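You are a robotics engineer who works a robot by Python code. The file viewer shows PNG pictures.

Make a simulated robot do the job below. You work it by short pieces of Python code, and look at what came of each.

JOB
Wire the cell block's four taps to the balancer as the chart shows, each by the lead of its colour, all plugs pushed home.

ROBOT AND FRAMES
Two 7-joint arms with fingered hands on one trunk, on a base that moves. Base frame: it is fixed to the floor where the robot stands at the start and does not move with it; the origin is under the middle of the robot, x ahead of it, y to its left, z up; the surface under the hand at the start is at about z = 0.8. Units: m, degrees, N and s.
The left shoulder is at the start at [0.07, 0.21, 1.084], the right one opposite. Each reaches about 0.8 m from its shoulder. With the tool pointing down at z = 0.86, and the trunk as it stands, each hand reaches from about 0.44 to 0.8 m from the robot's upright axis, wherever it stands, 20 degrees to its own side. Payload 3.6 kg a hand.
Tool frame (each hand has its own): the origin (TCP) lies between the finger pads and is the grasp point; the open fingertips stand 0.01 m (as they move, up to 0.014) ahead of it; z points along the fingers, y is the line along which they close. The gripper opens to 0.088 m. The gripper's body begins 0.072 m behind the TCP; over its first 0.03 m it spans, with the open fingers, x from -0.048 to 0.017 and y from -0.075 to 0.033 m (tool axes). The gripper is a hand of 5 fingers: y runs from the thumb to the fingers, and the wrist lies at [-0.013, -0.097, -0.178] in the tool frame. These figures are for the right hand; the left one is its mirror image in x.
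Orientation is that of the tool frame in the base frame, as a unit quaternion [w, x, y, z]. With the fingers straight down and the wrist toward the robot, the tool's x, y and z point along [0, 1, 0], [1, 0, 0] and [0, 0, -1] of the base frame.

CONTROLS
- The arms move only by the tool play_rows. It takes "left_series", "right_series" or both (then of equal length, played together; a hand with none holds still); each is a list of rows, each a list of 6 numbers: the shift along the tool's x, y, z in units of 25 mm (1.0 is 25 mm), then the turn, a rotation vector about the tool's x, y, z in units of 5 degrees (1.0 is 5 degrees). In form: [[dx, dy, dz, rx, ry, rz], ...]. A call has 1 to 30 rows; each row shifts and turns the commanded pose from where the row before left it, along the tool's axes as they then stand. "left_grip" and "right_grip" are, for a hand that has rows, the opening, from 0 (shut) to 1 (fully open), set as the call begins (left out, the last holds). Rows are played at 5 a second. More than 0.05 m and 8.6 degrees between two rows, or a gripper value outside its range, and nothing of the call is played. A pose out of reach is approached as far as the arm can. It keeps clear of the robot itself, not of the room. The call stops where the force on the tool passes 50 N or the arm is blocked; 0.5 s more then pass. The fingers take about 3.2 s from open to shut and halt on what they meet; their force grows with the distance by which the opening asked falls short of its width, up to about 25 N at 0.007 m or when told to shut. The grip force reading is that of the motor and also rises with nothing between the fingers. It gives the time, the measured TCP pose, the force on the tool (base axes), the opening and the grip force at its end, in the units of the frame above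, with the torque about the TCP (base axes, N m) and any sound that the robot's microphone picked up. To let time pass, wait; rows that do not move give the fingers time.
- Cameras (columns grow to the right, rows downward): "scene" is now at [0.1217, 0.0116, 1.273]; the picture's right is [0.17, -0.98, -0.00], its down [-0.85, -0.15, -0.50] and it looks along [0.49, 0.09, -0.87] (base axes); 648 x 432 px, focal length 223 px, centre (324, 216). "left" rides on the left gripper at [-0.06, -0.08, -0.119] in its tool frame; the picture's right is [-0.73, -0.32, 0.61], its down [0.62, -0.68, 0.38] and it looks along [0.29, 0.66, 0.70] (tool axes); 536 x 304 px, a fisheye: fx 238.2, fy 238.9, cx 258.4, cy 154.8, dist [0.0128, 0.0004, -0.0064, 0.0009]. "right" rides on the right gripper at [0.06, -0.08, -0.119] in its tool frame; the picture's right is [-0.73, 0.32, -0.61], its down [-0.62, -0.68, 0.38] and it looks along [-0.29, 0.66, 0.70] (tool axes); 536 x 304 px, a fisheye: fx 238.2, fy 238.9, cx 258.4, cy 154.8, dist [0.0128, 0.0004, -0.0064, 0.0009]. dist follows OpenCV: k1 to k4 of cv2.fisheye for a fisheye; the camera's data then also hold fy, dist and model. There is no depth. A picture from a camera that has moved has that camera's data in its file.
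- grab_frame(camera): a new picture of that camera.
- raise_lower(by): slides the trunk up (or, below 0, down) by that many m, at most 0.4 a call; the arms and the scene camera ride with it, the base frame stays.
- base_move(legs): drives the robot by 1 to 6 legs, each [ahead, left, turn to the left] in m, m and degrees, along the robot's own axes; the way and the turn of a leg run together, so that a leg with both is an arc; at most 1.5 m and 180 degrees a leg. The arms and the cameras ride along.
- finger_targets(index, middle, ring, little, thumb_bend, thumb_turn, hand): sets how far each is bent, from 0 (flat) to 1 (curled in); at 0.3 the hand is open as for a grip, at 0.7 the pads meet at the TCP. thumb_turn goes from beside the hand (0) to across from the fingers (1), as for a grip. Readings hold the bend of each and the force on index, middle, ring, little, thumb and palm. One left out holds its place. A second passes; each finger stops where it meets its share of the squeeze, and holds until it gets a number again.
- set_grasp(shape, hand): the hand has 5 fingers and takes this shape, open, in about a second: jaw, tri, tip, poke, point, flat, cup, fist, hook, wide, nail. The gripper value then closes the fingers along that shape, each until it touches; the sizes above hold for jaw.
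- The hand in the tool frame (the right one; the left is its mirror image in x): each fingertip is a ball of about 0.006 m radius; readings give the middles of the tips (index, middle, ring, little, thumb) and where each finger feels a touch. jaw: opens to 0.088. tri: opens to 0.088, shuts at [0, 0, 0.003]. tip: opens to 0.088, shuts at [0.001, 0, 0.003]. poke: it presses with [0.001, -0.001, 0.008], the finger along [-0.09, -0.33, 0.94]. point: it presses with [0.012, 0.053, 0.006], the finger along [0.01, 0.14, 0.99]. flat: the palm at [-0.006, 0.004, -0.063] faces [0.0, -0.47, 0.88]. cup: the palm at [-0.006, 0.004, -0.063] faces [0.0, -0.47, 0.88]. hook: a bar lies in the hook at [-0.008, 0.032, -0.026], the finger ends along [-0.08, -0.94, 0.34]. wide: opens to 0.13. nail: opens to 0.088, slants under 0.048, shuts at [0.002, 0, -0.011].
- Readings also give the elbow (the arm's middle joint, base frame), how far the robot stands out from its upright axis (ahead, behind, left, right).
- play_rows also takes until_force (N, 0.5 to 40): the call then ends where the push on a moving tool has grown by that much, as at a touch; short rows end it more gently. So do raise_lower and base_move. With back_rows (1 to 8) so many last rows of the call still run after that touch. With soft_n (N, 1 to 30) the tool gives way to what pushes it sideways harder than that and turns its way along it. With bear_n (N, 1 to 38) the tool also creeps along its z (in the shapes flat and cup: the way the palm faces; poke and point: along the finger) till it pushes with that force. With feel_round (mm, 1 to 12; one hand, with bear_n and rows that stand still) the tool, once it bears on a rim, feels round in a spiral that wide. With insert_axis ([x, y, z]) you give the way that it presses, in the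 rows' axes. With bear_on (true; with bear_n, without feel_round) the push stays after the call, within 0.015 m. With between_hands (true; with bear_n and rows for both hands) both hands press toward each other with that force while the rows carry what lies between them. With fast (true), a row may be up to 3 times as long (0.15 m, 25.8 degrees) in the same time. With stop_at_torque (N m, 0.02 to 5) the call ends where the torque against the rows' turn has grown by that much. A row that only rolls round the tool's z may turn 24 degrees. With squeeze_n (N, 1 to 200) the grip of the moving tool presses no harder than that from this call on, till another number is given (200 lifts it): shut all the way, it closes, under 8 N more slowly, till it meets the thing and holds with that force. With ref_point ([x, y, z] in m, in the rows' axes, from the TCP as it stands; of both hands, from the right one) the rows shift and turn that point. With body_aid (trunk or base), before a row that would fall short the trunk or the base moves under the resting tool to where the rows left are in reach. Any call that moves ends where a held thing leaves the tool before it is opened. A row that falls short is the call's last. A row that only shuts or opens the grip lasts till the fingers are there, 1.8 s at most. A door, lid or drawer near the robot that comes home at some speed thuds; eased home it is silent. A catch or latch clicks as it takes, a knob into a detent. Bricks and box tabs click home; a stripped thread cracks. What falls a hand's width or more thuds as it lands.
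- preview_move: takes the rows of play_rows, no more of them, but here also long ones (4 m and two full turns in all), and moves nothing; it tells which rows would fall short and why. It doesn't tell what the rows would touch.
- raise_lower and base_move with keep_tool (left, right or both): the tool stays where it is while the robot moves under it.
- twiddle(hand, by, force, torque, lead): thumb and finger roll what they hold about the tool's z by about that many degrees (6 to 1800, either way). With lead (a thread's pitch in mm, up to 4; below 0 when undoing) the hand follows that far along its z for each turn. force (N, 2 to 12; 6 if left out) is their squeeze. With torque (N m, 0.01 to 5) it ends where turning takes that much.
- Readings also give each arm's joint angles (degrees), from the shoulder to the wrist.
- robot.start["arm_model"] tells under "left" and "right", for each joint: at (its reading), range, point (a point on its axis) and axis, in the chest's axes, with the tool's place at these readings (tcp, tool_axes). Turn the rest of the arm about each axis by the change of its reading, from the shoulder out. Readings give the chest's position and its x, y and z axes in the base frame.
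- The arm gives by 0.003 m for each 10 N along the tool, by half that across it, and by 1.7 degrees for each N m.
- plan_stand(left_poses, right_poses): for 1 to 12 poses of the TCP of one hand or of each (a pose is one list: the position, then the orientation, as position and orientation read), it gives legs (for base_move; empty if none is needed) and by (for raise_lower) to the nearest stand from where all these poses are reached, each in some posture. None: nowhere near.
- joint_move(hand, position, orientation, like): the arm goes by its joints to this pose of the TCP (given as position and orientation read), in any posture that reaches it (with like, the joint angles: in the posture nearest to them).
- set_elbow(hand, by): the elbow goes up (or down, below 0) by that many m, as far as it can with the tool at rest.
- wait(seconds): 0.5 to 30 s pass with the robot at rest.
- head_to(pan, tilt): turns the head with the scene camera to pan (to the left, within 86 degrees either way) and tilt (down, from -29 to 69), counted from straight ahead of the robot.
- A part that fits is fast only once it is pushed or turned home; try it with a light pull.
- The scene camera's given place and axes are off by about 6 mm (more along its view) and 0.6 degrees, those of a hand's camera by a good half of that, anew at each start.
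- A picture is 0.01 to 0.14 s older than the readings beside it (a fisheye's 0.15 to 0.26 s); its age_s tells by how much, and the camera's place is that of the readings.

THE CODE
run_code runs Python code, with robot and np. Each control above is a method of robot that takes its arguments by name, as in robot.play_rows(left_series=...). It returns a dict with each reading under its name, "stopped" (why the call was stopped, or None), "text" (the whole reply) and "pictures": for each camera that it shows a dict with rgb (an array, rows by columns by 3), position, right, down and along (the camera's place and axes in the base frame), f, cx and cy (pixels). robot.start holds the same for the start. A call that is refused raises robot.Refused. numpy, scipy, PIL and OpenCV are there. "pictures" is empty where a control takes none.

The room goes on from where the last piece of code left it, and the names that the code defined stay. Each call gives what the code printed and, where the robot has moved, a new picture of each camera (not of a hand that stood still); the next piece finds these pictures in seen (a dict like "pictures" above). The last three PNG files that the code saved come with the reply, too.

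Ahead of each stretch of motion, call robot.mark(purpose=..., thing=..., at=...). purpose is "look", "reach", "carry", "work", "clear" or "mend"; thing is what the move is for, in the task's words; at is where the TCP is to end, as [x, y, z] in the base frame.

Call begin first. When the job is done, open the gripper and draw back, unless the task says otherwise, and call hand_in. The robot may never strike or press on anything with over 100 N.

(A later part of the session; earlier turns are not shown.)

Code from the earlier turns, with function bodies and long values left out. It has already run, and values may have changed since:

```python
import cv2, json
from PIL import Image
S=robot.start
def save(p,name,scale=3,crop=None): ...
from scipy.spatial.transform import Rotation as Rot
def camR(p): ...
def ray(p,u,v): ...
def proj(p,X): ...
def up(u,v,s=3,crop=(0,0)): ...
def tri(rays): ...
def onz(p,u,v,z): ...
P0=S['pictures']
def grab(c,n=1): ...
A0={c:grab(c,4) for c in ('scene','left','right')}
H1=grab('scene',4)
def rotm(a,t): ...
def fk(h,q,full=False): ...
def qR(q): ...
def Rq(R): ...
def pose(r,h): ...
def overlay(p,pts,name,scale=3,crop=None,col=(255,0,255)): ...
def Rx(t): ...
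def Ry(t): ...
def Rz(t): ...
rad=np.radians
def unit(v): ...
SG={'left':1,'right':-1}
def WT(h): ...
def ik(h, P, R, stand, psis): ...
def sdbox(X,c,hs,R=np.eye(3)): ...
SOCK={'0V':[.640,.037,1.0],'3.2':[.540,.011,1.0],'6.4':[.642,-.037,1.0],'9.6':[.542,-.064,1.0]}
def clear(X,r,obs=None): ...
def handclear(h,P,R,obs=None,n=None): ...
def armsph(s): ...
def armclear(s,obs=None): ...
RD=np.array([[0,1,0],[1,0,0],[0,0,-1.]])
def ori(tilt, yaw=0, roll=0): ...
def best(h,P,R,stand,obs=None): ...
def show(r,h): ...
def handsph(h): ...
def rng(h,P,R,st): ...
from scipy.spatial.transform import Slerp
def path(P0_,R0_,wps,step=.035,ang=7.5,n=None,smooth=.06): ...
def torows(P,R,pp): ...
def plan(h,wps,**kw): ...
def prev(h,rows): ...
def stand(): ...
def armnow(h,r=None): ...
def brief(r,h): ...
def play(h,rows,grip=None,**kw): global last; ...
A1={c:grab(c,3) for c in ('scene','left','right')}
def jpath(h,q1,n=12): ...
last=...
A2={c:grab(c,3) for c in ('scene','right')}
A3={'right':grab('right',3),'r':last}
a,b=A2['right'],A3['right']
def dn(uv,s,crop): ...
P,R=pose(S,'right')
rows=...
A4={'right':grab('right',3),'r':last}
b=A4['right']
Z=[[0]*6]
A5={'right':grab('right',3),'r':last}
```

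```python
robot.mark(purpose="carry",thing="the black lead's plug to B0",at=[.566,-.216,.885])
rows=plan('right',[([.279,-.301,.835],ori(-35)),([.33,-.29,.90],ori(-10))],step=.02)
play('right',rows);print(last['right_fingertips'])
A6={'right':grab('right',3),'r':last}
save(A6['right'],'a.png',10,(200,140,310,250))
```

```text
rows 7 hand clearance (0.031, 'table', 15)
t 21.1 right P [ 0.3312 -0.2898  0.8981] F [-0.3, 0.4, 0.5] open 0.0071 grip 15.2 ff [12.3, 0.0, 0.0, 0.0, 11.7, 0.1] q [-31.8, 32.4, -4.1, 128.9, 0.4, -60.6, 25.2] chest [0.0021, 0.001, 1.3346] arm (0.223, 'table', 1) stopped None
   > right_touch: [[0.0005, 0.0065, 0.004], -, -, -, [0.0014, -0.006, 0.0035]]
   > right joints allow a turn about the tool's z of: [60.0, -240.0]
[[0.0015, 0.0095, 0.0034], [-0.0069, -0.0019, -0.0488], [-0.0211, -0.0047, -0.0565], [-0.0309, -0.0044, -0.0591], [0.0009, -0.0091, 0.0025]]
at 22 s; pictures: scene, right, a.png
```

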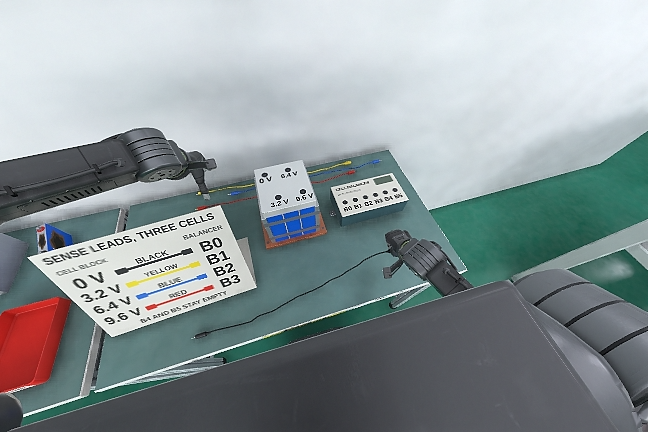

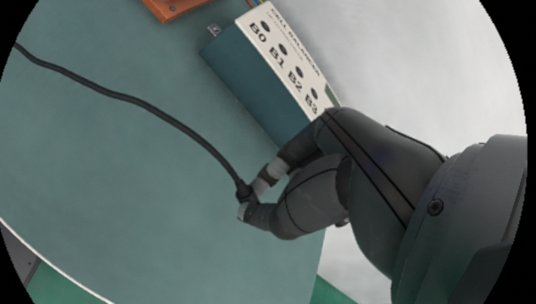

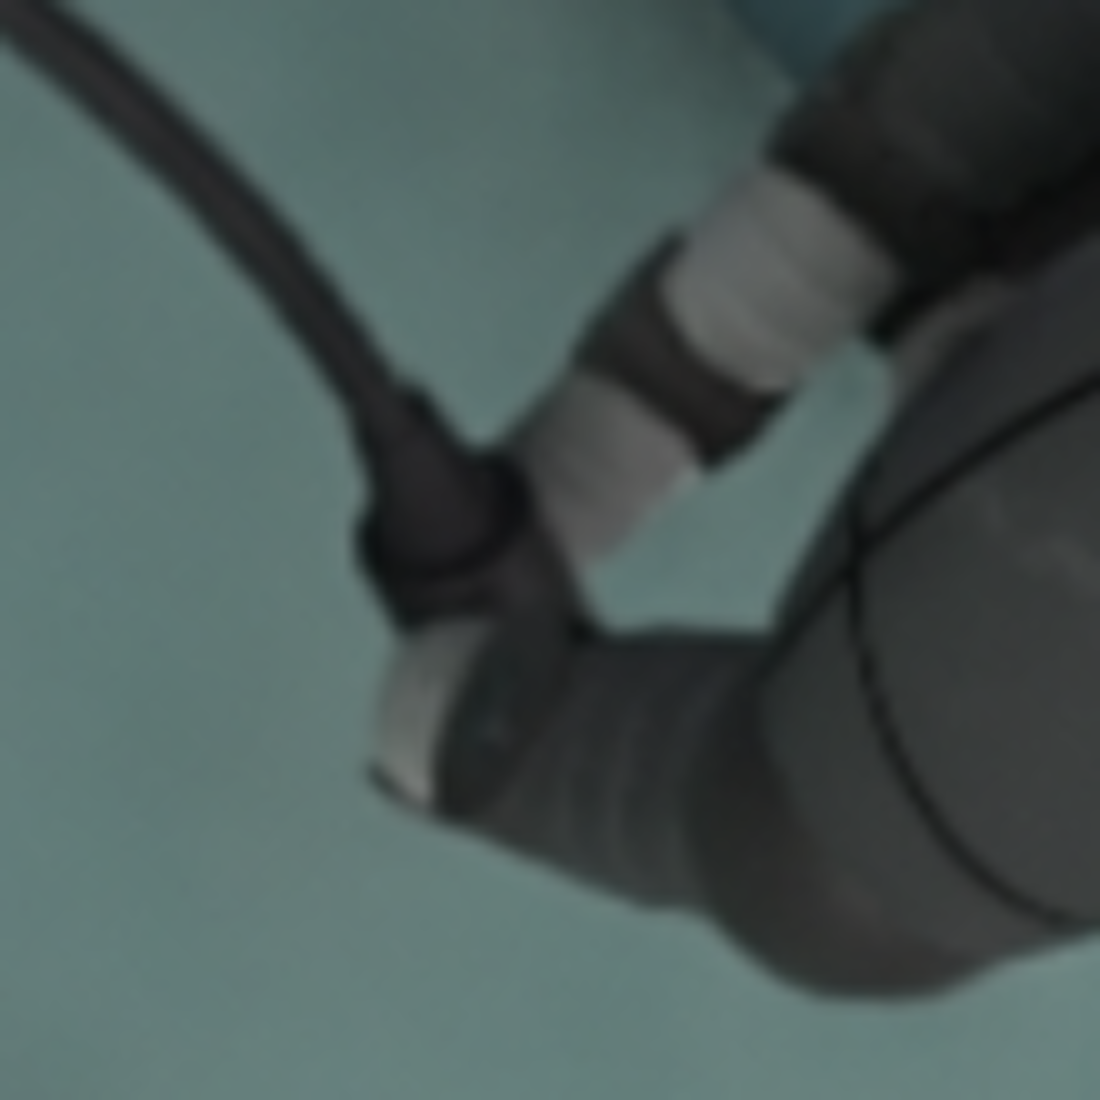

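```python
CAMT={}
for h in('left','right'):
    s=-SG[h];Rc=np.array([[-.7260,-.6232*s,-.2911*s],[.3231*s,-.6825,.6556],[-.6071*s,.3819,.6967]])
    u,_,vt=np.linalg.svd(Rc);CAMT[h]=(np.array([.0595*s,-.0797,-.1193]),u@vt)
P,R=pose(S,'left');print(R.T@camR(P0['left']),CAMT['left'][1],R.T@(P0['left']['position']-P))
def campose(h,P,R):
    t,Rc=CAMT[h];M=R@Rc;p=dict(P0[h]);p.update(position=P+R@t,right=M[:,0],down=M[:,1],along=M[:,2]);return p
def bodysph(h,P,R,sol=None):
    L=handsph(h);L=np.vstack([L,[0,0,-.005,.03]]);X=P+L[:,:3]@R.T;r=L[:,3]
    if sol is not None:
        X2,r2=armsph(sol);X=np.vstack([X,X2]);r=np.r_[r,r2]
    return X,r
def sphdist(A,B): return float((np.linalg.norm(A[0][:,None]-B[0][None],axis=2)-A[1][:,None]-B[1][None]).min())
def viewsearch(h,T,other,st,az,el=(15,40),dist=(.15,.26),N=4000,seed=0,top=6,mc=.035,q0=None,azw=25):
    rs=np.random.RandomState(seed);out=[];T=np.array(T);q0=np.array(last[h+'_joint angles'] if q0 is None else q0);t,Rc=CAMT[h]
    for i in range(N):
        a=rad(az+rs.uniform(-azw,azw));e=rad(rs.uniform(*el));D=rs.uniform(*dist)
        d=np.array([np.cos(a)*np.cos(e),np.sin(a)*np.cos(e),-np.sin(e)]);C=T-d*D
        u=rs.uniform(-20,190);v=rs.uniform(50,250)
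        if u<70 and v>100:continue
        u=258+u*SG[h]
        pp=dict(P0[h]);pp.update(right=np.array([1.,0,0]),down=np.array([0,1.,0]),along=np.array([0,0,1.]));dt=Rc@ray(pp,u,v)[1]
        R=rotm(d,rs.uniform(0,2*np.pi))@Rot.align_vectors([d],[dt])[0].as_matrix();P=C-R@t
        B=bodysph(h,P,R);c1=clear(*B)[0]
        if c1<mc or sphdist(B,other)<mc:continue
        los=T+[0,0,.005]-d*np.linspace(.03,D,8)[:,None]
        if clear(los,np.zeros(8))[0]<.008:continue
        for s in ik(h,P,R,st,range(-80,61,20)):
            if s['mg']<12 or s['q'][5]*q0[5]<0:continue
            c2=armclear(s)[0];c3=sphdist(bodysph(h,P,R,s),other)
            if min(c2,c3)<mc+.01:continue
            out.append((np.abs(s['q']-q0).sum()/100+D*10,P,R,s['q'].round(),round(c1,3),c2,round(c3,3),round(D,3),round(np.degrees(a)),round(np.degrees(e)),round(u),round(v)))
    out.sort(key=lambda o:o[0])
    for o in out[:top]:print(round(o[0],2),o[1],o[2][:,2],*o[3:])
    return out
Pi=np.array(SOCK['B0'])+[0,0,.04];Ri=ori(55,-25)
sol=[s for s in ik('right',Pi,Ri,stand(),[-60]) if s['q'][5]<0][0];print(sol['q'])
import warnings;warnings.filterwarnings('ignore')
vs=viewsearch('left',np.array(SOCK['B0'])+[0,0,.01],bodysph('right',Pi,Ri,sol),stand(),-25,N=12000)
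```

```text
[[-0.7251  0.6247  0.2897]
 [-0.3227 -0.6797  0.6586]
 [ 0.6084  0.3841  0.6944]] [[-0.7259  0.6232  0.291 ]
 [-0.3231 -0.6825  0.6556]
 [ 0.6072  0.3819  0.6968]] [-0.061  -0.0809 -0.1186]
[  7.0409  28.1032 -16.3064  79.9682  62.3921 -21.6281  29.9524]
4.39 [ 0.4012 -0.124   0.8622] [-0.1523 -0.8268 -0.5415] [  58.   11. -108.   84.   49.  -41.  155.] 0.035 0.061 0.121 0.233 -46 36 437 53
4.39 [ 0.5393 -0.1717  1.0286] [ 0.7904 -0.0913 -0.6057] [  62.    2. -106.   83.  -30.  -61.   78.] 0.047 0.102 0.054 0.245 -19 39 442 215
4.46 [ 0.4177 -0.0843  0.8647] [-0.1479 -0.6909 -0.7077] [  60.   15. -108.   90.   36.  -49.  148.] 0.038 0.073 0.133 0.255 -45 36 427 59
4.5 [ 0.4012 -0.124   0.8622] [-0.1523 -0.8268 -0.5415] [ 45.  13. -90.  84.  43. -51. 142.] 0.035 0.06 0.121 0.233 -46 36 437 53
4.52 [ 0.5393 -0.1717  1.0286] [ 0.7904 -0.0913 -0.6057] [  74.   -3. -121.   83.  -21.  -67.   91.] 0.047 0.1 0.054 0.245 -19 39 442 215
4.58 [ 0.4177 -0.0843  0.8647] [-0.1479 -0.6909 -0.7077] [ 45.  17. -90.  90.  31. -57. 133.] 0.038 0.072 0.133 0.255 -45 36 427 59
at 22 s; pictures: none, as the robot has not moved
```

```python
Ri=ori(55,-15)
sol=[s for s in ik('right',Pi,Ri,stand(),[-60]) if s['q'][5]<0][0];print(sol['q'])
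X,r_=bodysph('right',Pi,Ri,sol)
cab=np.array([.55,-.2,.94])+np.linspace(0,1,8)[:,None]*np.array([-.14,.17,-.14])
oth=(np.vstack([X,cab]),np.r_[r_,[0]*8])
vs=viewsearch('left',np.array(SOCK['B0'])+[0,0,.01],oth,stand(),-10,el=(12,35),dist=(.17,.30),N=40000,mc=.03,top=12,azw=30)
```

```text
[ 11.4092  29.1    -16.3918  73.1577  85.2992 -29.9666   4.3195]
4.36 [ 0.5247 -0.1596  1.0126] [ 0.7855  0.0929 -0.6118] [  77.   -3. -120.   87.   -7.  -63.   64.] 0.031 0.12 0.048 0.26 -25 35 401 145
4.44 [ 0.5243 -0.1484  1.0361] [ 0.8769 -0.1351 -0.4613] [  77.    5. -123.   92.  -31.  -59.   74.] 0.03 0.097 0.073 0.264 -35 32 441 152
4.47 [ 0.5221 -0.1727  0.998 ] [ 0.6776 -0.1612 -0.7176] [  63.    5. -106.   85.  -23.  -49.   74.] 0.038 0.097 0.045 0.256 -24 35 387 208
4.47 [ 0.5753 -0.1757  1.0033] [ 0.934   0.2092 -0.2896] [  58.   -8. -106.   64.  -32.  -58.   42.] 0.039 0.074 0.041 0.184 -28 32 423 75
4.47 [ 0.5314 -0.1603  1.0196] [ 0.9141  0.0772 -0.3981] [  72.   -3. -121.   84.  -23.  -67.   60.] 0.034 0.109 0.046 0.238 -28 30 428 121
4.51 [ 0.5573 -0.1635  1.0076] [ 0.8752  0.2448 -0.4172] [  59.   -6. -105.   72.  -25.  -65.   46.] 0.035 0.098 0.045 0.209 -23 33 426 99
4.52 [ 0.51   -0.1646  1.0352] [ 0.8691 -0.0428 -0.4928] [  77.    0. -121.   93.  -20.  -62.   64.] 0.043 0.124 0.051 0.272 -28 33 428 158
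4.53 [ 0.5099 -0.1726  1.0009] [ 0.8478 -0.158  -0.5062] [  70.    0. -122.   85.  -34.  -59.   80.] 0.04 0.1 0.042 0.249 -27 26 409 193
4.54 [ 0.51   -0.1646  1.0352] [ 0.8691 -0.0428 -0.4928] [  88.   -8. -134.   93.  -14.  -67.   80.] 0.043 0.122 0.051 0.272 -28 33 428 158
4.56 [ 0.5247 -0.1596  1.0126] [ 0.7855  0.0929 -0.6118] [  65.    2. -106.   87.  -14.  -61.   49.] 0.031 0.123 0.048 0.26 -25 35 401 145
4.57 [ 0.5221 -0.1727  0.998 ] [ 0.6776 -0.1612 -0.7176] [  76.   -1. -122.   85.  -19.  -54.   90.] 0.038 0.093 0.045 0.256 -24 35 387 208
4.6 [ 0.5074 -0.1676  0.9809] [ 0.6391 -0.1807 -0.7476] [  60.    5. -106.   86.  -26.  -54.   82.] 0.035 0.11 0.04 0.261 -21 31 364 209
at 22 s; pictures: none, as the robot has not moved
```

```python
def tryview(h,C,R,T,oth,st=None):
    P=np.array(C)-R@CAMT[h][0];p=campose(h,P,R);B=bodysph(h,P,R)
    print(P,'px',proj(p,T).round(),'D',round(np.linalg.norm(np.array(C)-T),3),clear(*B),'other',round(sphdist(B,oth),3),best(h,P,R,st or stand()));return P,R
T=np.array(SOCK['B0'])
for C in[(.345,-.10,1.01),(.36,-.11,1.0)]:
  for yaw,roll,tilt in[(-25,25,0),(-15,30,10),(-10,35,20),(-20,15,15),(-30,10,0)]:
    tryview('left',C,ori(tilt,yaw,roll),T,oth)
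```

```text
[ 0.4813 -0.0979  0.9356] px [345. 133.] D 0.292 (-0.008, 'block', 19) other 0.038 (-30, array([ 23.,  10., -64.,  95., -21., -50.,  55.]), 31, (0.12, 'block', 0))
[ 0.484  -0.0551  0.9571] px [412. 100.] D 0.292 (-0.011, 'block', 19) other 0.079 (-50, array([   7.,    2.,  -50.,   98.,  135.,   56., -133.]), 25, (0.153, 'block', 1))
[ 0.4779 -0.0252  0.9806] px [462.  69.] D 0.292 (-0.006, 'block', 19) other 0.116 (-60, array([  -0.,   -5.,  -45.,   99.,  114.,   58., -133.]), 18, (0.173, 'block', 0))
[ 0.4718 -0.0521  0.9342] px [360.  53.] D 0.292 (-0.0, 'block', 19) other 0.063 (-60, array([  6.,  -5., -44.,  97., -34., -63.,  26.]), 18, (0.14, 'block', 0))
[ 0.4607 -0.0981  0.9064] px [290.  97.] D 0.292 (0.0, 'block', 12) other 0.022 (30, array([  68.,    9., -116.,   92.,   10.,  -54.,   94.]), 27, (0.11, 'block', 2))
[ 0.4963 -0.1079  0.9256] px [344. 135.] D 0.271 (-0.021, 'block', 19) other 0.024 (-30, array([ 25.,   8., -64.,  89., -22., -48.,  56.]), 31, (0.102, 'block', 0))
[ 0.499  -0.0651  0.9471] px [411. 101.] D 0.271 (-0.026, 'block', 19) other 0.065 (-50, array([  10.,   -0.,  -50.,   93.,  134.,   54., -130.]), 23, (0.136, 'block', 1))
[ 0.4929 -0.0352  0.9706] px [461.  70.] D 0.271 (-0.02, 'block', 19) other 0.101 (-50, array([  8.,  -2., -52.,  94., -62., -64.,  53.]), 17, (0.158, 'block', 1))
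[ 0.4868 -0.0621  0.9242] px [359.  55.] D 0.271 (-0.015, 'block', 19) other 0.051 (-60, array([   9.,   -6.,  -44.,   91.,  146.,   61., -153.]), 17, (0.122, 'block', 1))
[ 0.4757 -0.1081  0.8964] px [289.  98.] D 0.271 (-0.014, 'block', 12) other 0.003 (30, array([  67.,    6., -116.,   86.,   11.,  -50.,   93.]), 29, (0.092, 'block', 0))
at 22 s; pictures: none, as the robot has not moved
```

```python
for C in[(.39,-.13,1.03),(.37,-.13,1.02)]:
  for yaw,roll,tilt in[(-10,65,0),(-25,65,0),(0,65,-15),(10,70,-25),(20,80,-30)]:
    tryview('left',C,ori(tilt,yaw,roll),T,oth)
def lookR(h,C,T,uv,handdir):
    # orientation that puts T at pixel uv with the TCP toward handdir
    t,Rc=CAMT[h];pp=dict(P0[h]);pp.update(right=np.array([1.,0,0]),down=np.array([0,1.,0]),along=np.array([0,0,1.]));dt=Rc@ray(pp,*uv)[1]
    return Rot.align_vectors([unit(np.array(T)-C),unit(handdir)],[dt,unit(-t)],weights=[1000,1])[0].as_matrix()
for C in[(.39,-.14,1.02),(.41,-.15,1.0),(.38,-.15,1.0)]:
  for uv in[(470,150),(460,110)]:
   for hd in[(1,.2,.3),(1,0,.5)]:
    R=lookR('left',C,T,uv,hd);tryview('left',C,R,T,oth)
```

```text
[ 0.54   -0.096   1.0518] px [504. 284.] D 0.26 (0.024, 'block', 19) other 0.112 (-30, array([ 23.,   5., -65.,  86., 100.,  54., -84.]), 27, (0.109, 'block', 0))
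[ 0.5437 -0.136   1.0518] px [458. 315.] D 0.26 (0.034, 'block', 19) other 0.099 (-20, array([ 32.,   8., -73.,  83., 103.,  45., -74.]), 31, (0.083, 'block', 0))
[ 0.5421 -0.1034  1.047 ] px [479. 310.] D 0.26 (0.019, 'block', 19) other 0.112 (-30, array([ 24.,   5., -65.,  84.,  97.,  51., -74.]), 28, (0.102, 'block', 0))
[ 0.5396 -0.1001  1.0593] px [485. 337.] D 0.26 (0.031, 'block', 19) other 0.111 (-30, array([ 23.,   4., -65.,  82.,  88.,  54., -66.]), 27, (0.1, 'block', 0))
[ 0.5289 -0.0881  1.0854] px [524. 356.] D 0.26 (0.055, 'block', 14) other 0.11 (-40, array([ 17.,   0., -57.,  81.,  69.,  55., -62.]), 23, (0.101, 'block', 0))
[ 0.52   -0.096   1.0418] px [490. 271.] D 0.268 (0.014, 'block', 19) other 0.118 (-30, array([ 20.,   5., -65.,  87.,  97.,  55., -84.]), 26, (0.128, 'block', 0))
[ 0.5237 -0.136   1.0418] px [442. 305.] D 0.268 (0.025, 'block', 19) other 0.088 (-20, array([ 29.,   8., -73.,  85., 101.,  46., -74.]), 31, (0.103, 'block', 0))
[ 0.5221 -0.1034  1.037 ] px [467. 296.] D 0.268 (0.009, 'block', 19) other 0.111 (-30, array([ 20.,   5., -65.,  85.,  94.,  52., -73.]), 28, (0.122, 'block', 0))
[ 0.5196 -0.1001  1.0493] px [474. 323.] D 0.268 (0.021, 'block', 19) other 0.12 (-30, array([ 20.,   4., -65.,  83.,  86.,  55., -65.]), 26, (0.12, 'block', 0))
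[ 0.5089 -0.0881  1.0754] px [514. 343.] D 0.268 (0.046, 'block', 19) other 0.122 (-40, array([ 13.,   1., -57.,  82.,  66.,  55., -61.]), 24, (0.121, 'block', 0))
[ 0.5446 -0.1284  1.0292] px [470. 150.] D 0.25 (0.013, 'block', 19) other 0.087 (-30, array([  30.,    0.,  -67.,   86.,  132.,   53., -139.]), 23, (0.119, 'block', 0))
[ 0.543  -0.157   1.0409] px [470. 150.] D 0.25 (0.042, 'block', 19) other 0.07 (-10, array([ 44.,   3., -82.,  85., -39., -55.,  40.]), 26, (0.116, 'block', 1))
[ 0.5444 -0.1274  1.0312] px [460. 110.] D 0.25 (0.014, 'block', 19) other 0.086 (-30, array([ 31.,  -2., -67.,  85., -45., -58.,  29.]), 21, (0.126, 'block', 1))
[ 0.5427 -0.1563  1.0431] px [460. 110.] D 0.25 (0.043, 'block', 19) other 0.061 (-20, array([ 38.,  -1., -75.,  84., -40., -56.,  21.]), 22, (0.126, 'block', 1))
[ 0.5645 -0.1378  1.0101] px [470. 150.] D 0.22 (0.011, 'block', 19) other 0.066 (-10, array([  43.,    0.,  -82.,   76.,  137.,   59., -123.]), 22, (0.092, 'block', 0))
[ 0.5629 -0.1665  1.0218] px [470. 150.] D 0.22 (0.041, 'block', 19) other 0.061 (0, array([ 50.,  -1., -90.,  76., -38., -55.,  51.]), 22, (0.089, 'block', 1))
[ 0.5643 -0.1368  1.0121] px [460. 110.] D 0.22 (0.011, 'block', 19) other 0.068 (-20, array([  38.,   -3.,  -74.,   75.,  137.,   58., -141.]), 20, (0.099, 'block', 0))
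[ 0.5627 -0.1658  1.0239] px [460. 110.] D 0.22 (0.042, 'block', 19) other 0.052 (0, array([ 50.,  -3., -90.,  74., -34., -59.,  38.]), 20, (0.098, 'block', 1))
[ 0.5327 -0.1319  1.0222] px [470. 150.] D 0.243 (0.01, 'block', 19) other 0.08 (-20, array([  32.,    0.,  -74.,   83.,  124.,   60., -129.]), 21, (0.126, 'block', 0))
[ 0.5311 -0.1617  1.0341] px [470. 150.] D 0.243 (0.041, 'block', 19) other 0.054 (-10, array([  39.,    0.,  -82.,   82.,  130.,   57., -137.]), 23, (0.124, 'block', 0))
[ 0.5322 -0.1308  1.0241] px [460. 110.] D 0.243 (0.011, 'block', 19) other 0.074 (-30, array([  27.,   -4.,  -68.,   82.,  123.,   58., -146.]), 19, (0.132, 'block', 0))
[ 0.5306 -0.161   1.0362] px [460. 110.] D 0.243 (0.042, 'block', 19) other 0.046 (-10, array([  40.,   -2.,  -83.,   81.,  134.,   61., -150.]), 20, (0.132, 'block', 0))
at 22 s; pictures: none, as the robot has not moved
```

```python
C=np.array([.39,-.14,1.025]);RL=lookR('left',C,T,(465,165),(1,.05,.5));PLv,_=tryview('left',C,RL,T,oth)
rl=plan('left',[([.54,.0,1.12],Slerp([0,1],Rot.from_matrix([RD,RL]))(.5).as_matrix()),(PLv,RL)],n=15)
rr=plan('right',[([.45,-.28,.935],ori(30,-10)),([.53,-.245,.93],Ri)],n=15)
print(np.abs(np.array(rl)).max(0))
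print(robot.preview_move(left_series=rl,right_series=rr)['text'])
```

```text
[ 0.5442 -0.1539  1.0374] px [465. 165.] D 0.254 (0.037, 'block', 19) other 0.076 (-10, array([ 44.,   4., -82.,  86., -36., -55.,  45.]), 26, (0.115, 'block', 1))
rows 15 hand clearance (0.045, 'block', 14)
rows 15 hand clearance (0.054, 'bal', 18)
[0.9866 0.3652 0.2843 0.7334 0.3636 0.6116]
every row is in reach
left fingertips at the last pose, as now bent (base frame): [[0.562, -0.193, 1.06], [0.569, -0.185, 1.069], [0.572, -0.175, 1.079], [0.563, -0.166, 1.095], [0.523, -0.116, 1.011]]
right fingertips at the last pose, as now bent (base frame): [[0.538, -0.245, 0.928], [0.515, -0.288, 0.952], [0.51, -0.3, 0.944], [0.508, -0.308, 0.937], [0.519, -0.241, 0.928]]
at 22 s; pictures: scene
```

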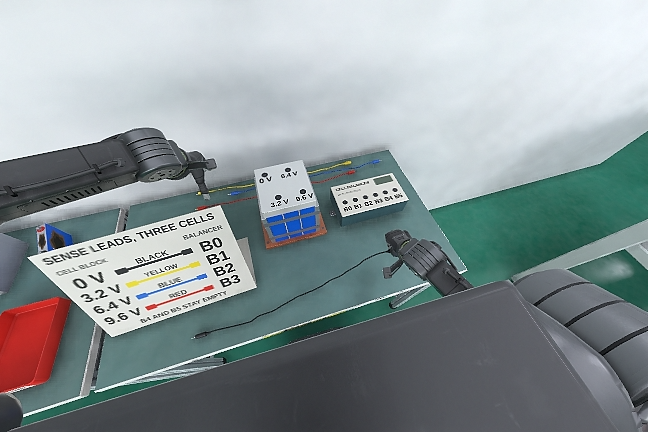

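```python
last=robot.set_grasp(shape='tip',hand='left')
last=robot.play_rows(left_series=rl,right_series=rr,left_grip=.36);brief(last,'left');brief(last,'right');print(last['right_fingertips'])
def snap(cams=('left','right'),n=3):
    d={c:grab(c,n) for c in cams};d['r']=last;SN.append(d);return d
SN=[]
A7=snap(('left','right','scene'))
save(A7['left'],'a.png',3);save(A7['right'],'b.png',3)
```

```text
t 27.0 left P [ 0.5444 -0.1519  1.037 ] F [-0.1, 0.5, 0.1] open 0.03 grip 0.1 ff [0.1, 0.0, 0.0, 0.0, 0.1, 0.0] q [71.5, -0.1, -114.9, 87.0, -20.0, -69.7, 74.0] chest [0.0027, -0.0011, 1.3338] arm (0.112, 'block', 0) stopped None
   > right_touch: [[0.0009, 0.0062, 0.004], -, -, -, [0.0013, -0.0066, 0.0025]]
   > left joints allow a turn about the tool's z of: [80.0, -50.0]
   > right joints allow a turn about the tool's z of: [140.0, -70.0]
t 27.0 right P [ 0.5284 -0.246   0.9278] F [-0.1, -0.6, -0.5] open 0.0072 grip 14.2 ff [13.0, 0.0, 0.1, 0.0, 12.3, 0.0] q [0.9, 27.1, -0.9, 86.2, 76.7, -40.0, 8.7] chest [0.0027, -0.0011, 1.3338] arm (0.142, 'bal', 0) stopped None
   > right_touch: [[0.0009, 0.0062, 0.004], -, -, -, [0.0013, -0.0066, 0.0025]]
   > left joints allow a turn about the tool's z of: [80.0, -50.0]
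   > right joints allow a turn about the tool's z of: [140.0, -70.0]
[[0.0015, 0.0095, 0.0034], [-0.0069, -0.0019, -0.0488], [-0.0211, -0.0047, -0.0565], [-0.0309, -0.0044, -0.0591], [-0.0011, -0.0099, 0.0016]]
at 27 s; pictures: scene, right, left, a.png, b.png
```

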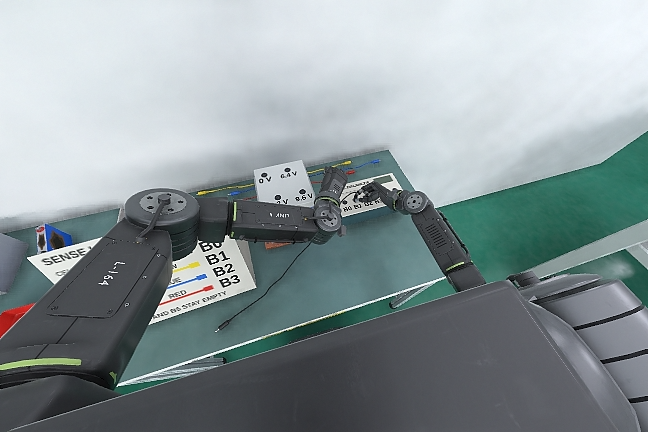

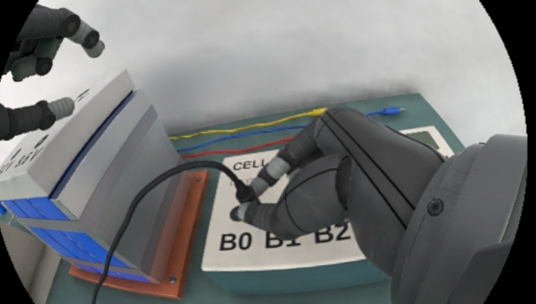

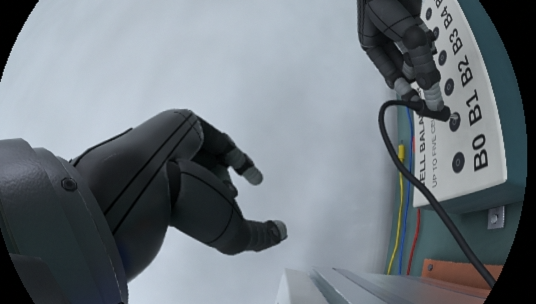

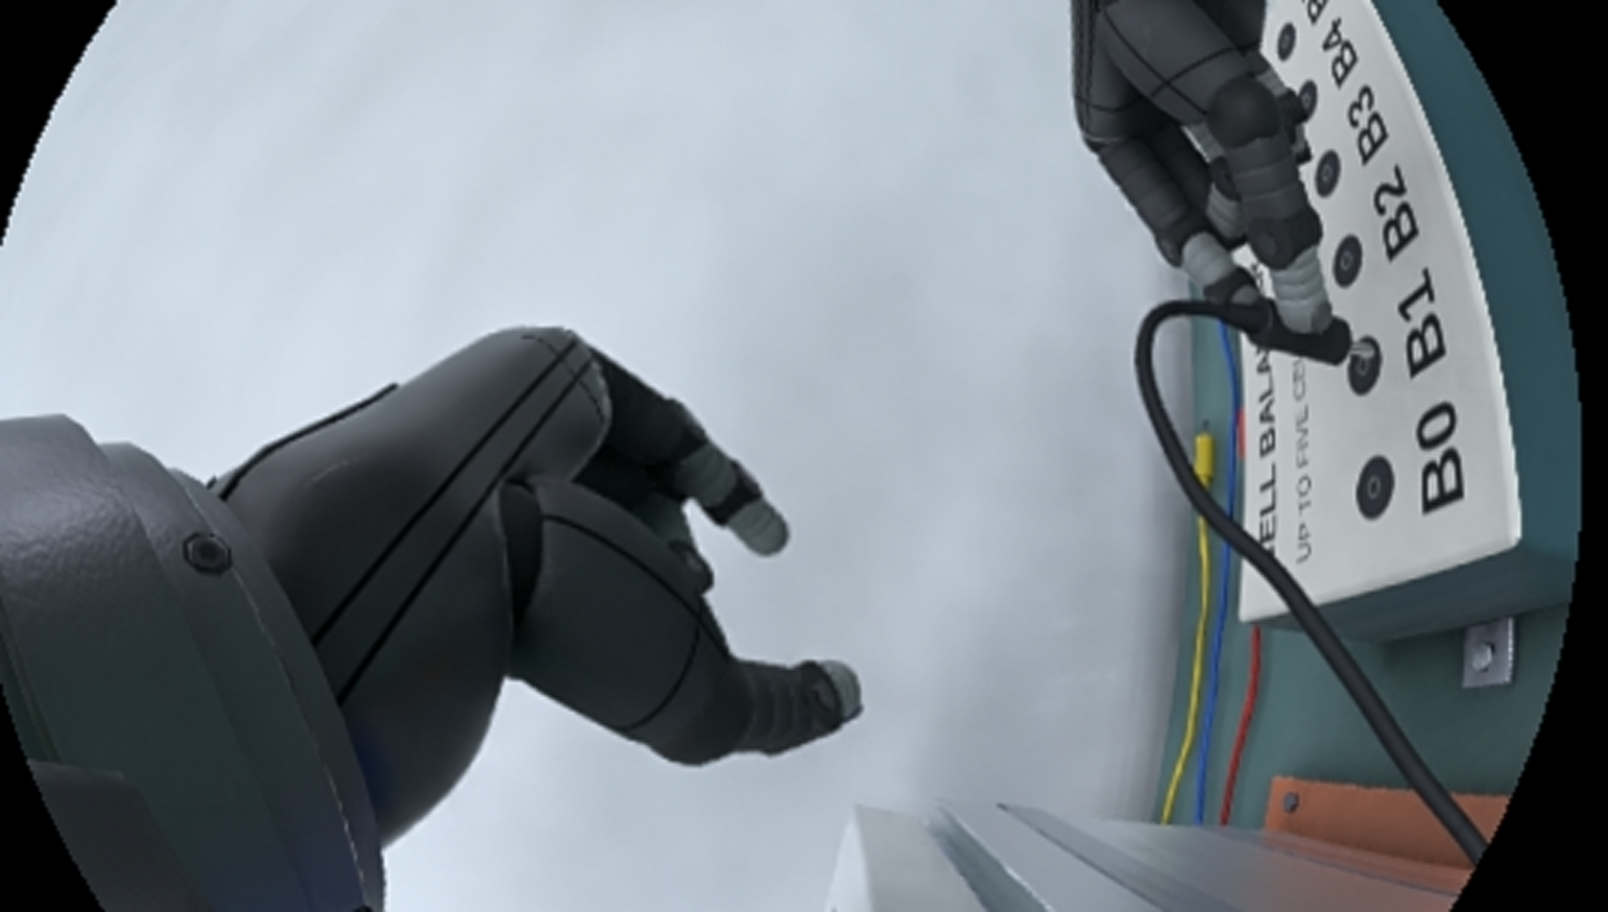

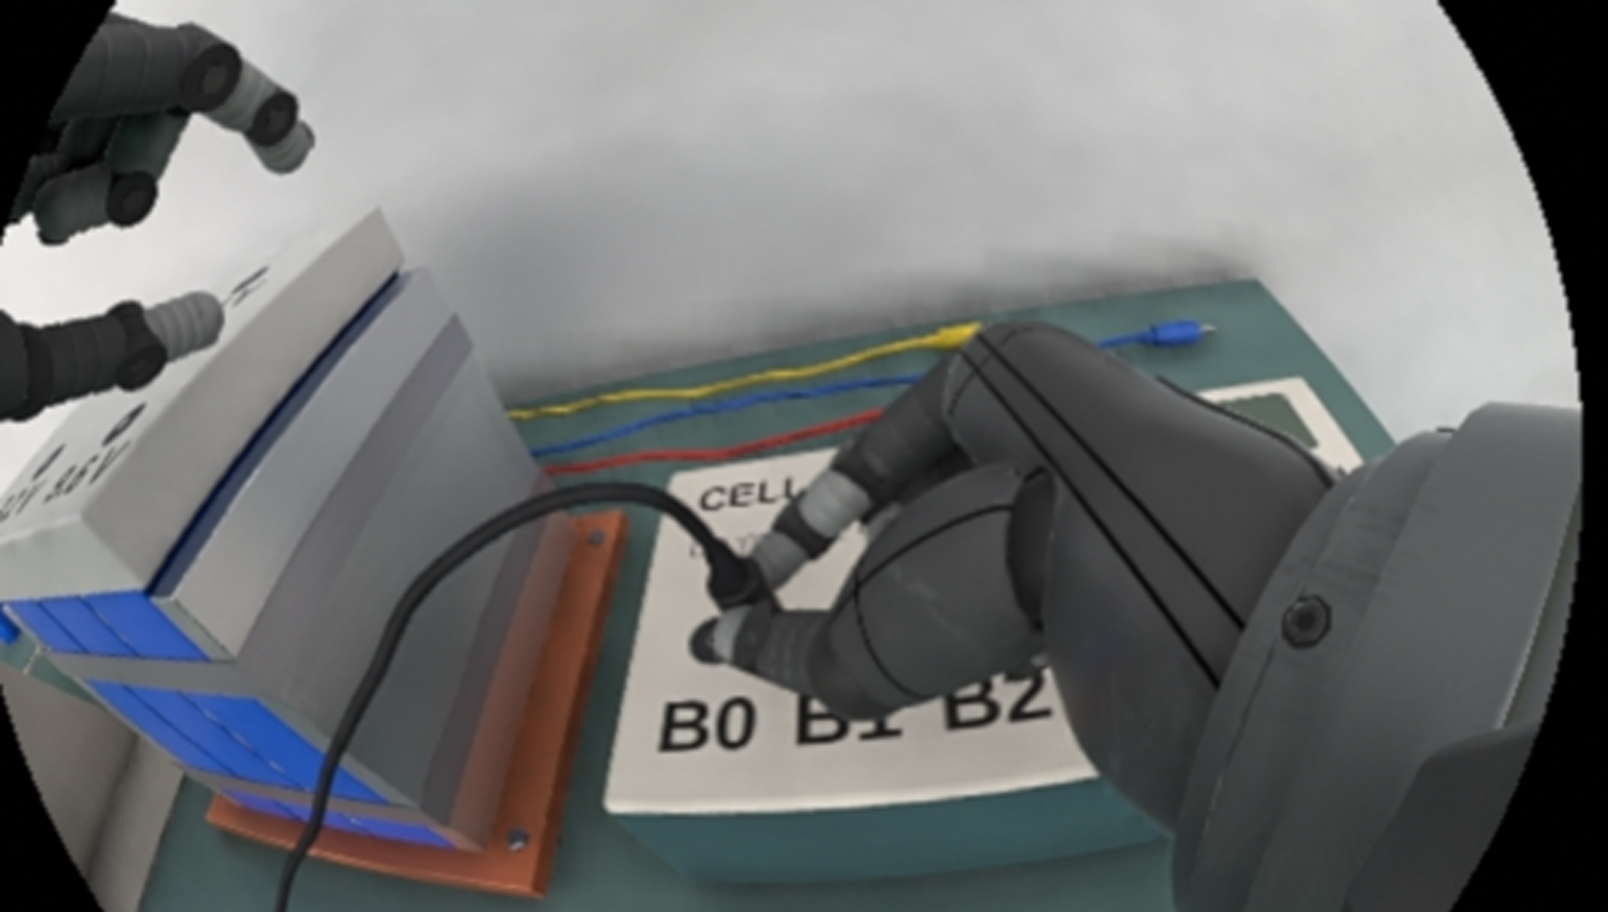

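```python
def projN(p,X):
    d=(np.atleast_2d(X)-p['position'])@np.linalg.inv(camR(p)).T
    if p.get('model')=='fisheye':
        r=np.hypot(d[:,0],d[:,1])+1e-12;t=np.arctan2(r,d[:,2]);k=p['dist'];td=t*(1+k[0]*t**2+k[1]*t**4+k[2]*t**6+k[3]*t**8)
        return np.stack([p['cx']+p['f']*td*d[:,0]/r,p['cy']+p['fy']*td*d[:,1]/r],1)
    return np.stack([p['cx']+p['f']*d[:,0]/d[:,2],p['cy']+p['f']*d[:,1]/d[:,2]],1)
def virt(p,T,span=.09,n=900,gamma=.7):
    a=unit(np.array(T)-p['position']);D=np.linalg.norm(np.array(T)-p['position']);rt=unit(np.cross(a,[0,0,1]));dw=np.cross(a,rt);f=n*D/span
    g=(np.arange(n)-n/2)/f;dirs=a+g[None,:,None]*rt+g[:,None,None]*dw
    uv=projN(p,p['position']+dirs.reshape(-1,3)).reshape(n,n,2).astype(np.float32)
    im=cv2.remap(np.asarray(p['rgb']).astype(np.float32),uv[...,0],uv[...,1],cv2.INTER_LANCZOS4)
    im=(255*(np.clip(im,0,255)/255)**gamma).astype(np.uint8)
    return dict(rgb=im,position=np.array(p['position']),right=rt,down=dw,along=a,f=f,cx=n/2,cy=n/2)
def circ(c,d,r,n=40):
    d=unit(d);e1=unit(np.cross(d,[1,.3,.2]));e2=np.cross(d,e1);t=np.linspace(0,2*np.pi,n);return np.array(c)+r*(np.cos(t)[:,None]*e1+np.sin(t)[:,None]*e2)
LB,RB,LP=.030,.006,.012
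def plugcurves(rear,d):
    d=unit(d);return [circ(rear,d,RB),circ(rear+d*LB,d,RB),np.array([rear-d*.012,rear+d*(LB+LP)]),circ(rear+d*(LB+LP),d,.0015)]
def draw(v,curves=(),pts=(),col=(255,0,255)):
    im=v['rgb'].copy()
    for c in curves: cv2.polylines(im,[projN(v,c).round().astype(np.int32)],False,col,1,cv2.LINE_AA)
    for X in pts: cv2.circle(im,tuple(int(x) for x in projN(v,X)[0].round()),3,(0,255,0),-1)
    return im
def put(name,*ims): Image.fromarray(np.hstack(ims)).save(name)
def tips(r,h):
    P,R=pose(r,h);return [P+R@np.array(r[h+'_fingertips'][i]) for i in(0,4)]
P,R=pose(last,'right')
V={c:virt(A7[c],P-[0,0,.01],n=800) for c in('left','right','scene')}
cur=[np.array([P+R@[0,0,.004]+[0,0,.03],P+R@[0,0,.004]-[0,0,.04]])]
put('a.png',*[draw(V[c],cur,tips(last,'right')) for c in('left','right')]);put('b.png',draw(V['scene'],cur,tips(last,'right')))
```

```text
at 27 s; pictures: a.png, b.png
```

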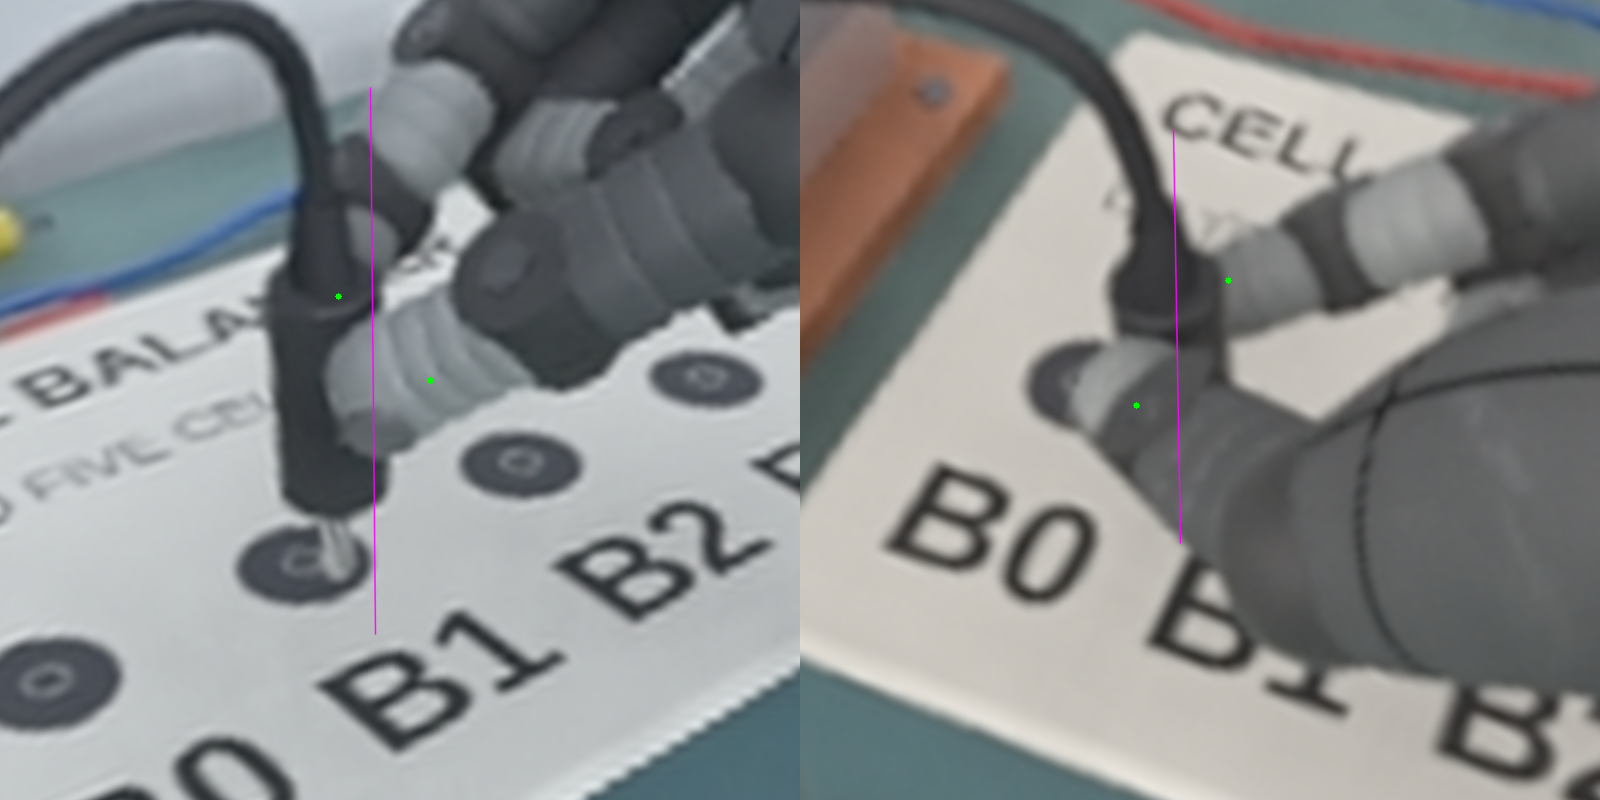

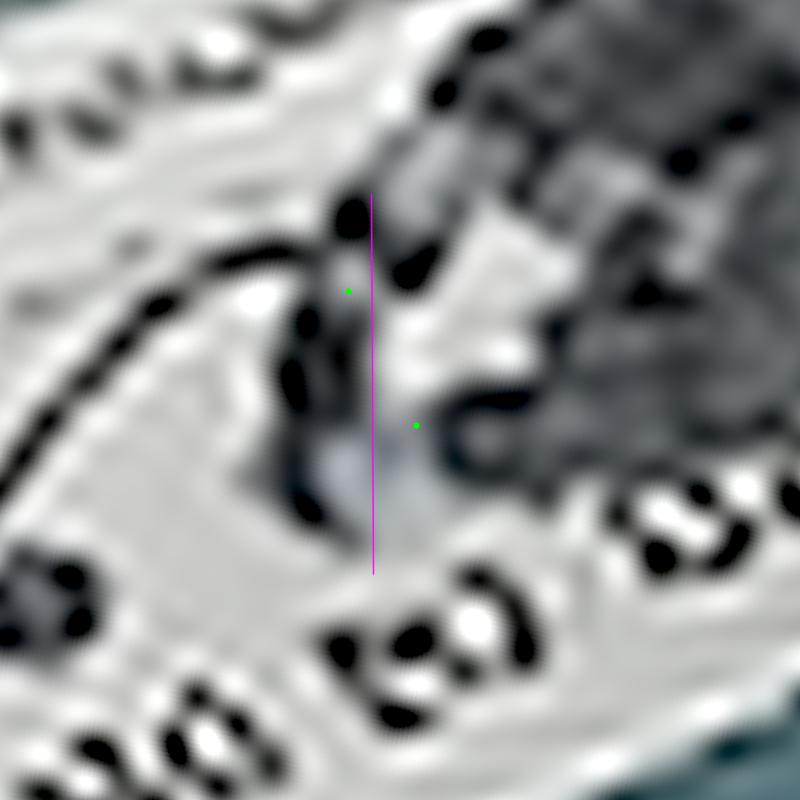

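```python
def plane(v,a,b): return unit(np.cross(ray(v,*a)[1],ray(v,*b)[1]))
d=unit(np.cross(plane(V['left'],(320,287),(341,580)),plane(V['right'],(360,215),(377.5,385))));d*=-np.sign(d[2]);print('dir',d,R.T@d)
print('rear',tri([ray(V['left'],320,287),ray(V['right'],368,292)]),P+R@[0,0,.004])
def topview(p,c,span=.05,n=200):
    g=(np.arange(n)-(n-1)/2)*span/n;X=np.stack([c[0]-g[:,None]+0*g[None],c[1]-g[None]+0*g[:,None],np.full((n,n),c[2])],-1)
    uv=projN(p,X.reshape(-1,3)).reshape(n,n,2).astype(np.float32)
    return cv2.remap(np.asarray(p['rgb']).astype(np.float32),uv[...,0],uv[...,1],cv2.INTER_CUBIC),X
def findsock(p,c,span=.05):
    u=proj(p,c)
    if not(8<u[0]<p['rgb'].shape[1]-8 and 8<u[1]<p['rgb'].shape[0]-8):return None
    im,X=topview(p,c,span);g=im.mean(2);lo,hi=np.percentile(g,3),np.percentile(g,75);m=(g<(lo+hi)/2).astype(np.uint8)
    cs,_=cv2.findContours(m,cv2.RETR_EXTERNAL,cv2.CHAIN_APPROX_NONE);bst=None
    for k in cs:
        if len(k)<30:continue
        (x,y),(a,b),_=cv2.fitEllipse(k);ar=cv2.contourArea(k);s=span/200
        if .0155<a*s and b*s<.0235 and abs(ar/(np.pi*a*b/4)-1)<.02 and ar/cv2.contourArea(cv2.convexHull(k))>.965 and np.hypot(x-99.5,y-99.5)*s<.014:
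            Xc=np.array([c[0]-(y-99.5)*s,c[1]-(x-99.5)*s,c[2]]);bst=(Xc,proj(p,Xc),round(a*s*1e3,1),round(b*s*1e3,1))
    return bst
for nm,p in[('A0l',A0['left']),('A0r',A0['right']),('A6r',A6['right']),('A7l',A7['left']),('A7r',A7['right']),('A0s',A0['scene']),('H1',H1),('A1s',A1['scene'])]:
    for k,c in SOCK.items():
        f=findsock(p,c)
        if f:print(nm,k,*f)
```

```text
dir [ 0.0096 -0.0553 -0.9984] [-0.8485  0.0259  0.5286]
rear (array([ 0.5332, -0.24  ,  0.9306]), [1.6, 1.6]) [ 0.5293 -0.2428  0.9255]
A0l 0V [0.6407 0.037  1.    ] [379.1065  89.3152] 19.1 19.5
A0l 3.2 [0.5389 0.0093 1.    ] [464.0457 131.9306] 19.2 19.5
A0l 6.4 [ 0.6423 -0.0394  1.    ] [421.2759  49.9341] 19.2 19.5
A0l 9.6 [ 0.5405 -0.0671  1.    ] [503.2627  84.3333] 18.4 18.9
A0r 3.2 [0.5454 0.0175 1.    ] [39.1204 25.3976] 18.8 19.3
A0r 6.4 [ 0.65   -0.0312  1.    ] [107.2081  14.5643] 18.9 19.1
A0r 9.6 [ 0.5471 -0.0601  1.    ] [66.4741 51.9903] 19.1 19.4
A0r B0 [ 0.5651 -0.2125  0.859 ] [131.1938 155.3239] 18.4 18.9
A0r B1 [ 0.5661 -0.2542  0.859 ] [149.3497 169.7038] 18.4 19.0
A0r B2 [ 0.567  -0.2959  0.859 ] [167.7748 183.6615] 18.3 18.8
A0r B3 [ 0.568  -0.3376  0.859 ] [186.1564 197.0316] 18.3 18.8
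A0r B4 [ 0.569  -0.3792  0.859 ] [204.1289 209.5699] 18.2 19.1
A0r B5 [ 0.5699 -0.4207  0.859 ] [221.3841 221.2499] 18.1 18.7
A7l B0 [ 0.5753 -0.22    0.859 ] [457.7601 161.9939] 20.1 20.3
A7l B2 [ 0.5774 -0.3086  0.859 ] [448.6829  86.62  ] 19.4 19.9
A0s 0V [0.6272 0.0395 1.    ] [351.6808  79.6841] 17.7 18.4
A0s 3.2 [0.53   0.0117 1.    ] [360.2197 108.3219] 18.4 18.7
A0s 6.4 [ 0.6292 -0.0338  1.    ] [385.506  82.429] 17.2 18.4
A0s 9.6 [ 0.5323 -0.0614  1.    ] [397.9831 111.6413] 18.2 18.3
A0s B0 [ 0.5615 -0.2143  0.859 ] [444.1533 162.353 ] 18.0 18.9
A0s B1 [ 0.5628 -0.2546  0.859 ] [460.8739 164.0569] 17.4 18.6
A0s B2 [ 0.5637 -0.2949  0.859 ] [477.8284 165.8922] 17.4 18.5
A0s B3 [ 0.5652 -0.3353  0.859 ] [494.9582 167.6111] 18.2 18.7
A0s B4 [ 0.5661 -0.3756  0.859 ] [512.2403 169.483 ] 18.4 18.9
A0s B5 [ 0.5676 -0.4159  0.859 ] [529.7081 171.2058] 17.5 19.3
H1 0V [0.6383 0.037  1.    ] [269.5566 230.1405] 16.9 18.4
H1 6.4 [ 0.6411 -0.0371  1.    ] [298.5563 226.7933] 16.5 18.5
H1 9.6 [ 0.5428 -0.0652  1.    ] [314.4116 248.9347] 18.1 18.6
H1 B0 [ 0.5693 -0.2184  0.859 ] [368.8214 277.0995] 18.4 18.7
H1 B1 [ 0.5705 -0.259   0.859 ] [382.4455 274.9418] 18.1 18.9
H1 B4 [ 0.5748 -0.381   0.859 ] [421.5176 268.5405] 17.0 19.0
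H1 B5 [ 0.5759 -0.4217  0.859 ] [434.0084 266.5638] 17.2 18.6
A1s 0V [0.6342 0.0388 1.    ] [264.0616 174.6133] 18.1 18.8
A1s 3.2 [0.5363 0.0109 1.    ] [277.6479 197.071 ] 18.1 18.3
A1s 6.4 [ 0.6366 -0.0354  1.    ] [287.3316 169.5389] 17.9 18.8
A1s B1 [ 0.5629 -0.2544  0.859 ] [354.8866 199.465 ] 18.1 18.6
A1s B2 [ 0.5643 -0.2945  0.859 ] [364.9817 196.9164] 16.9 18.5
A1s B3 [ 0.5654 -0.3348  0.859 ] [375.0309 194.4589] 18.0 18.3
A1s B4 [ 0.5668 -0.375   0.859 ] [384.8503 191.9817] 16.7 19.1
A1s B5 [ 0.568  -0.4152  0.859 ] [394.5738 189.5651] 18.3 18.7
at 27 s; pictures: none, as the robot has not moved
```

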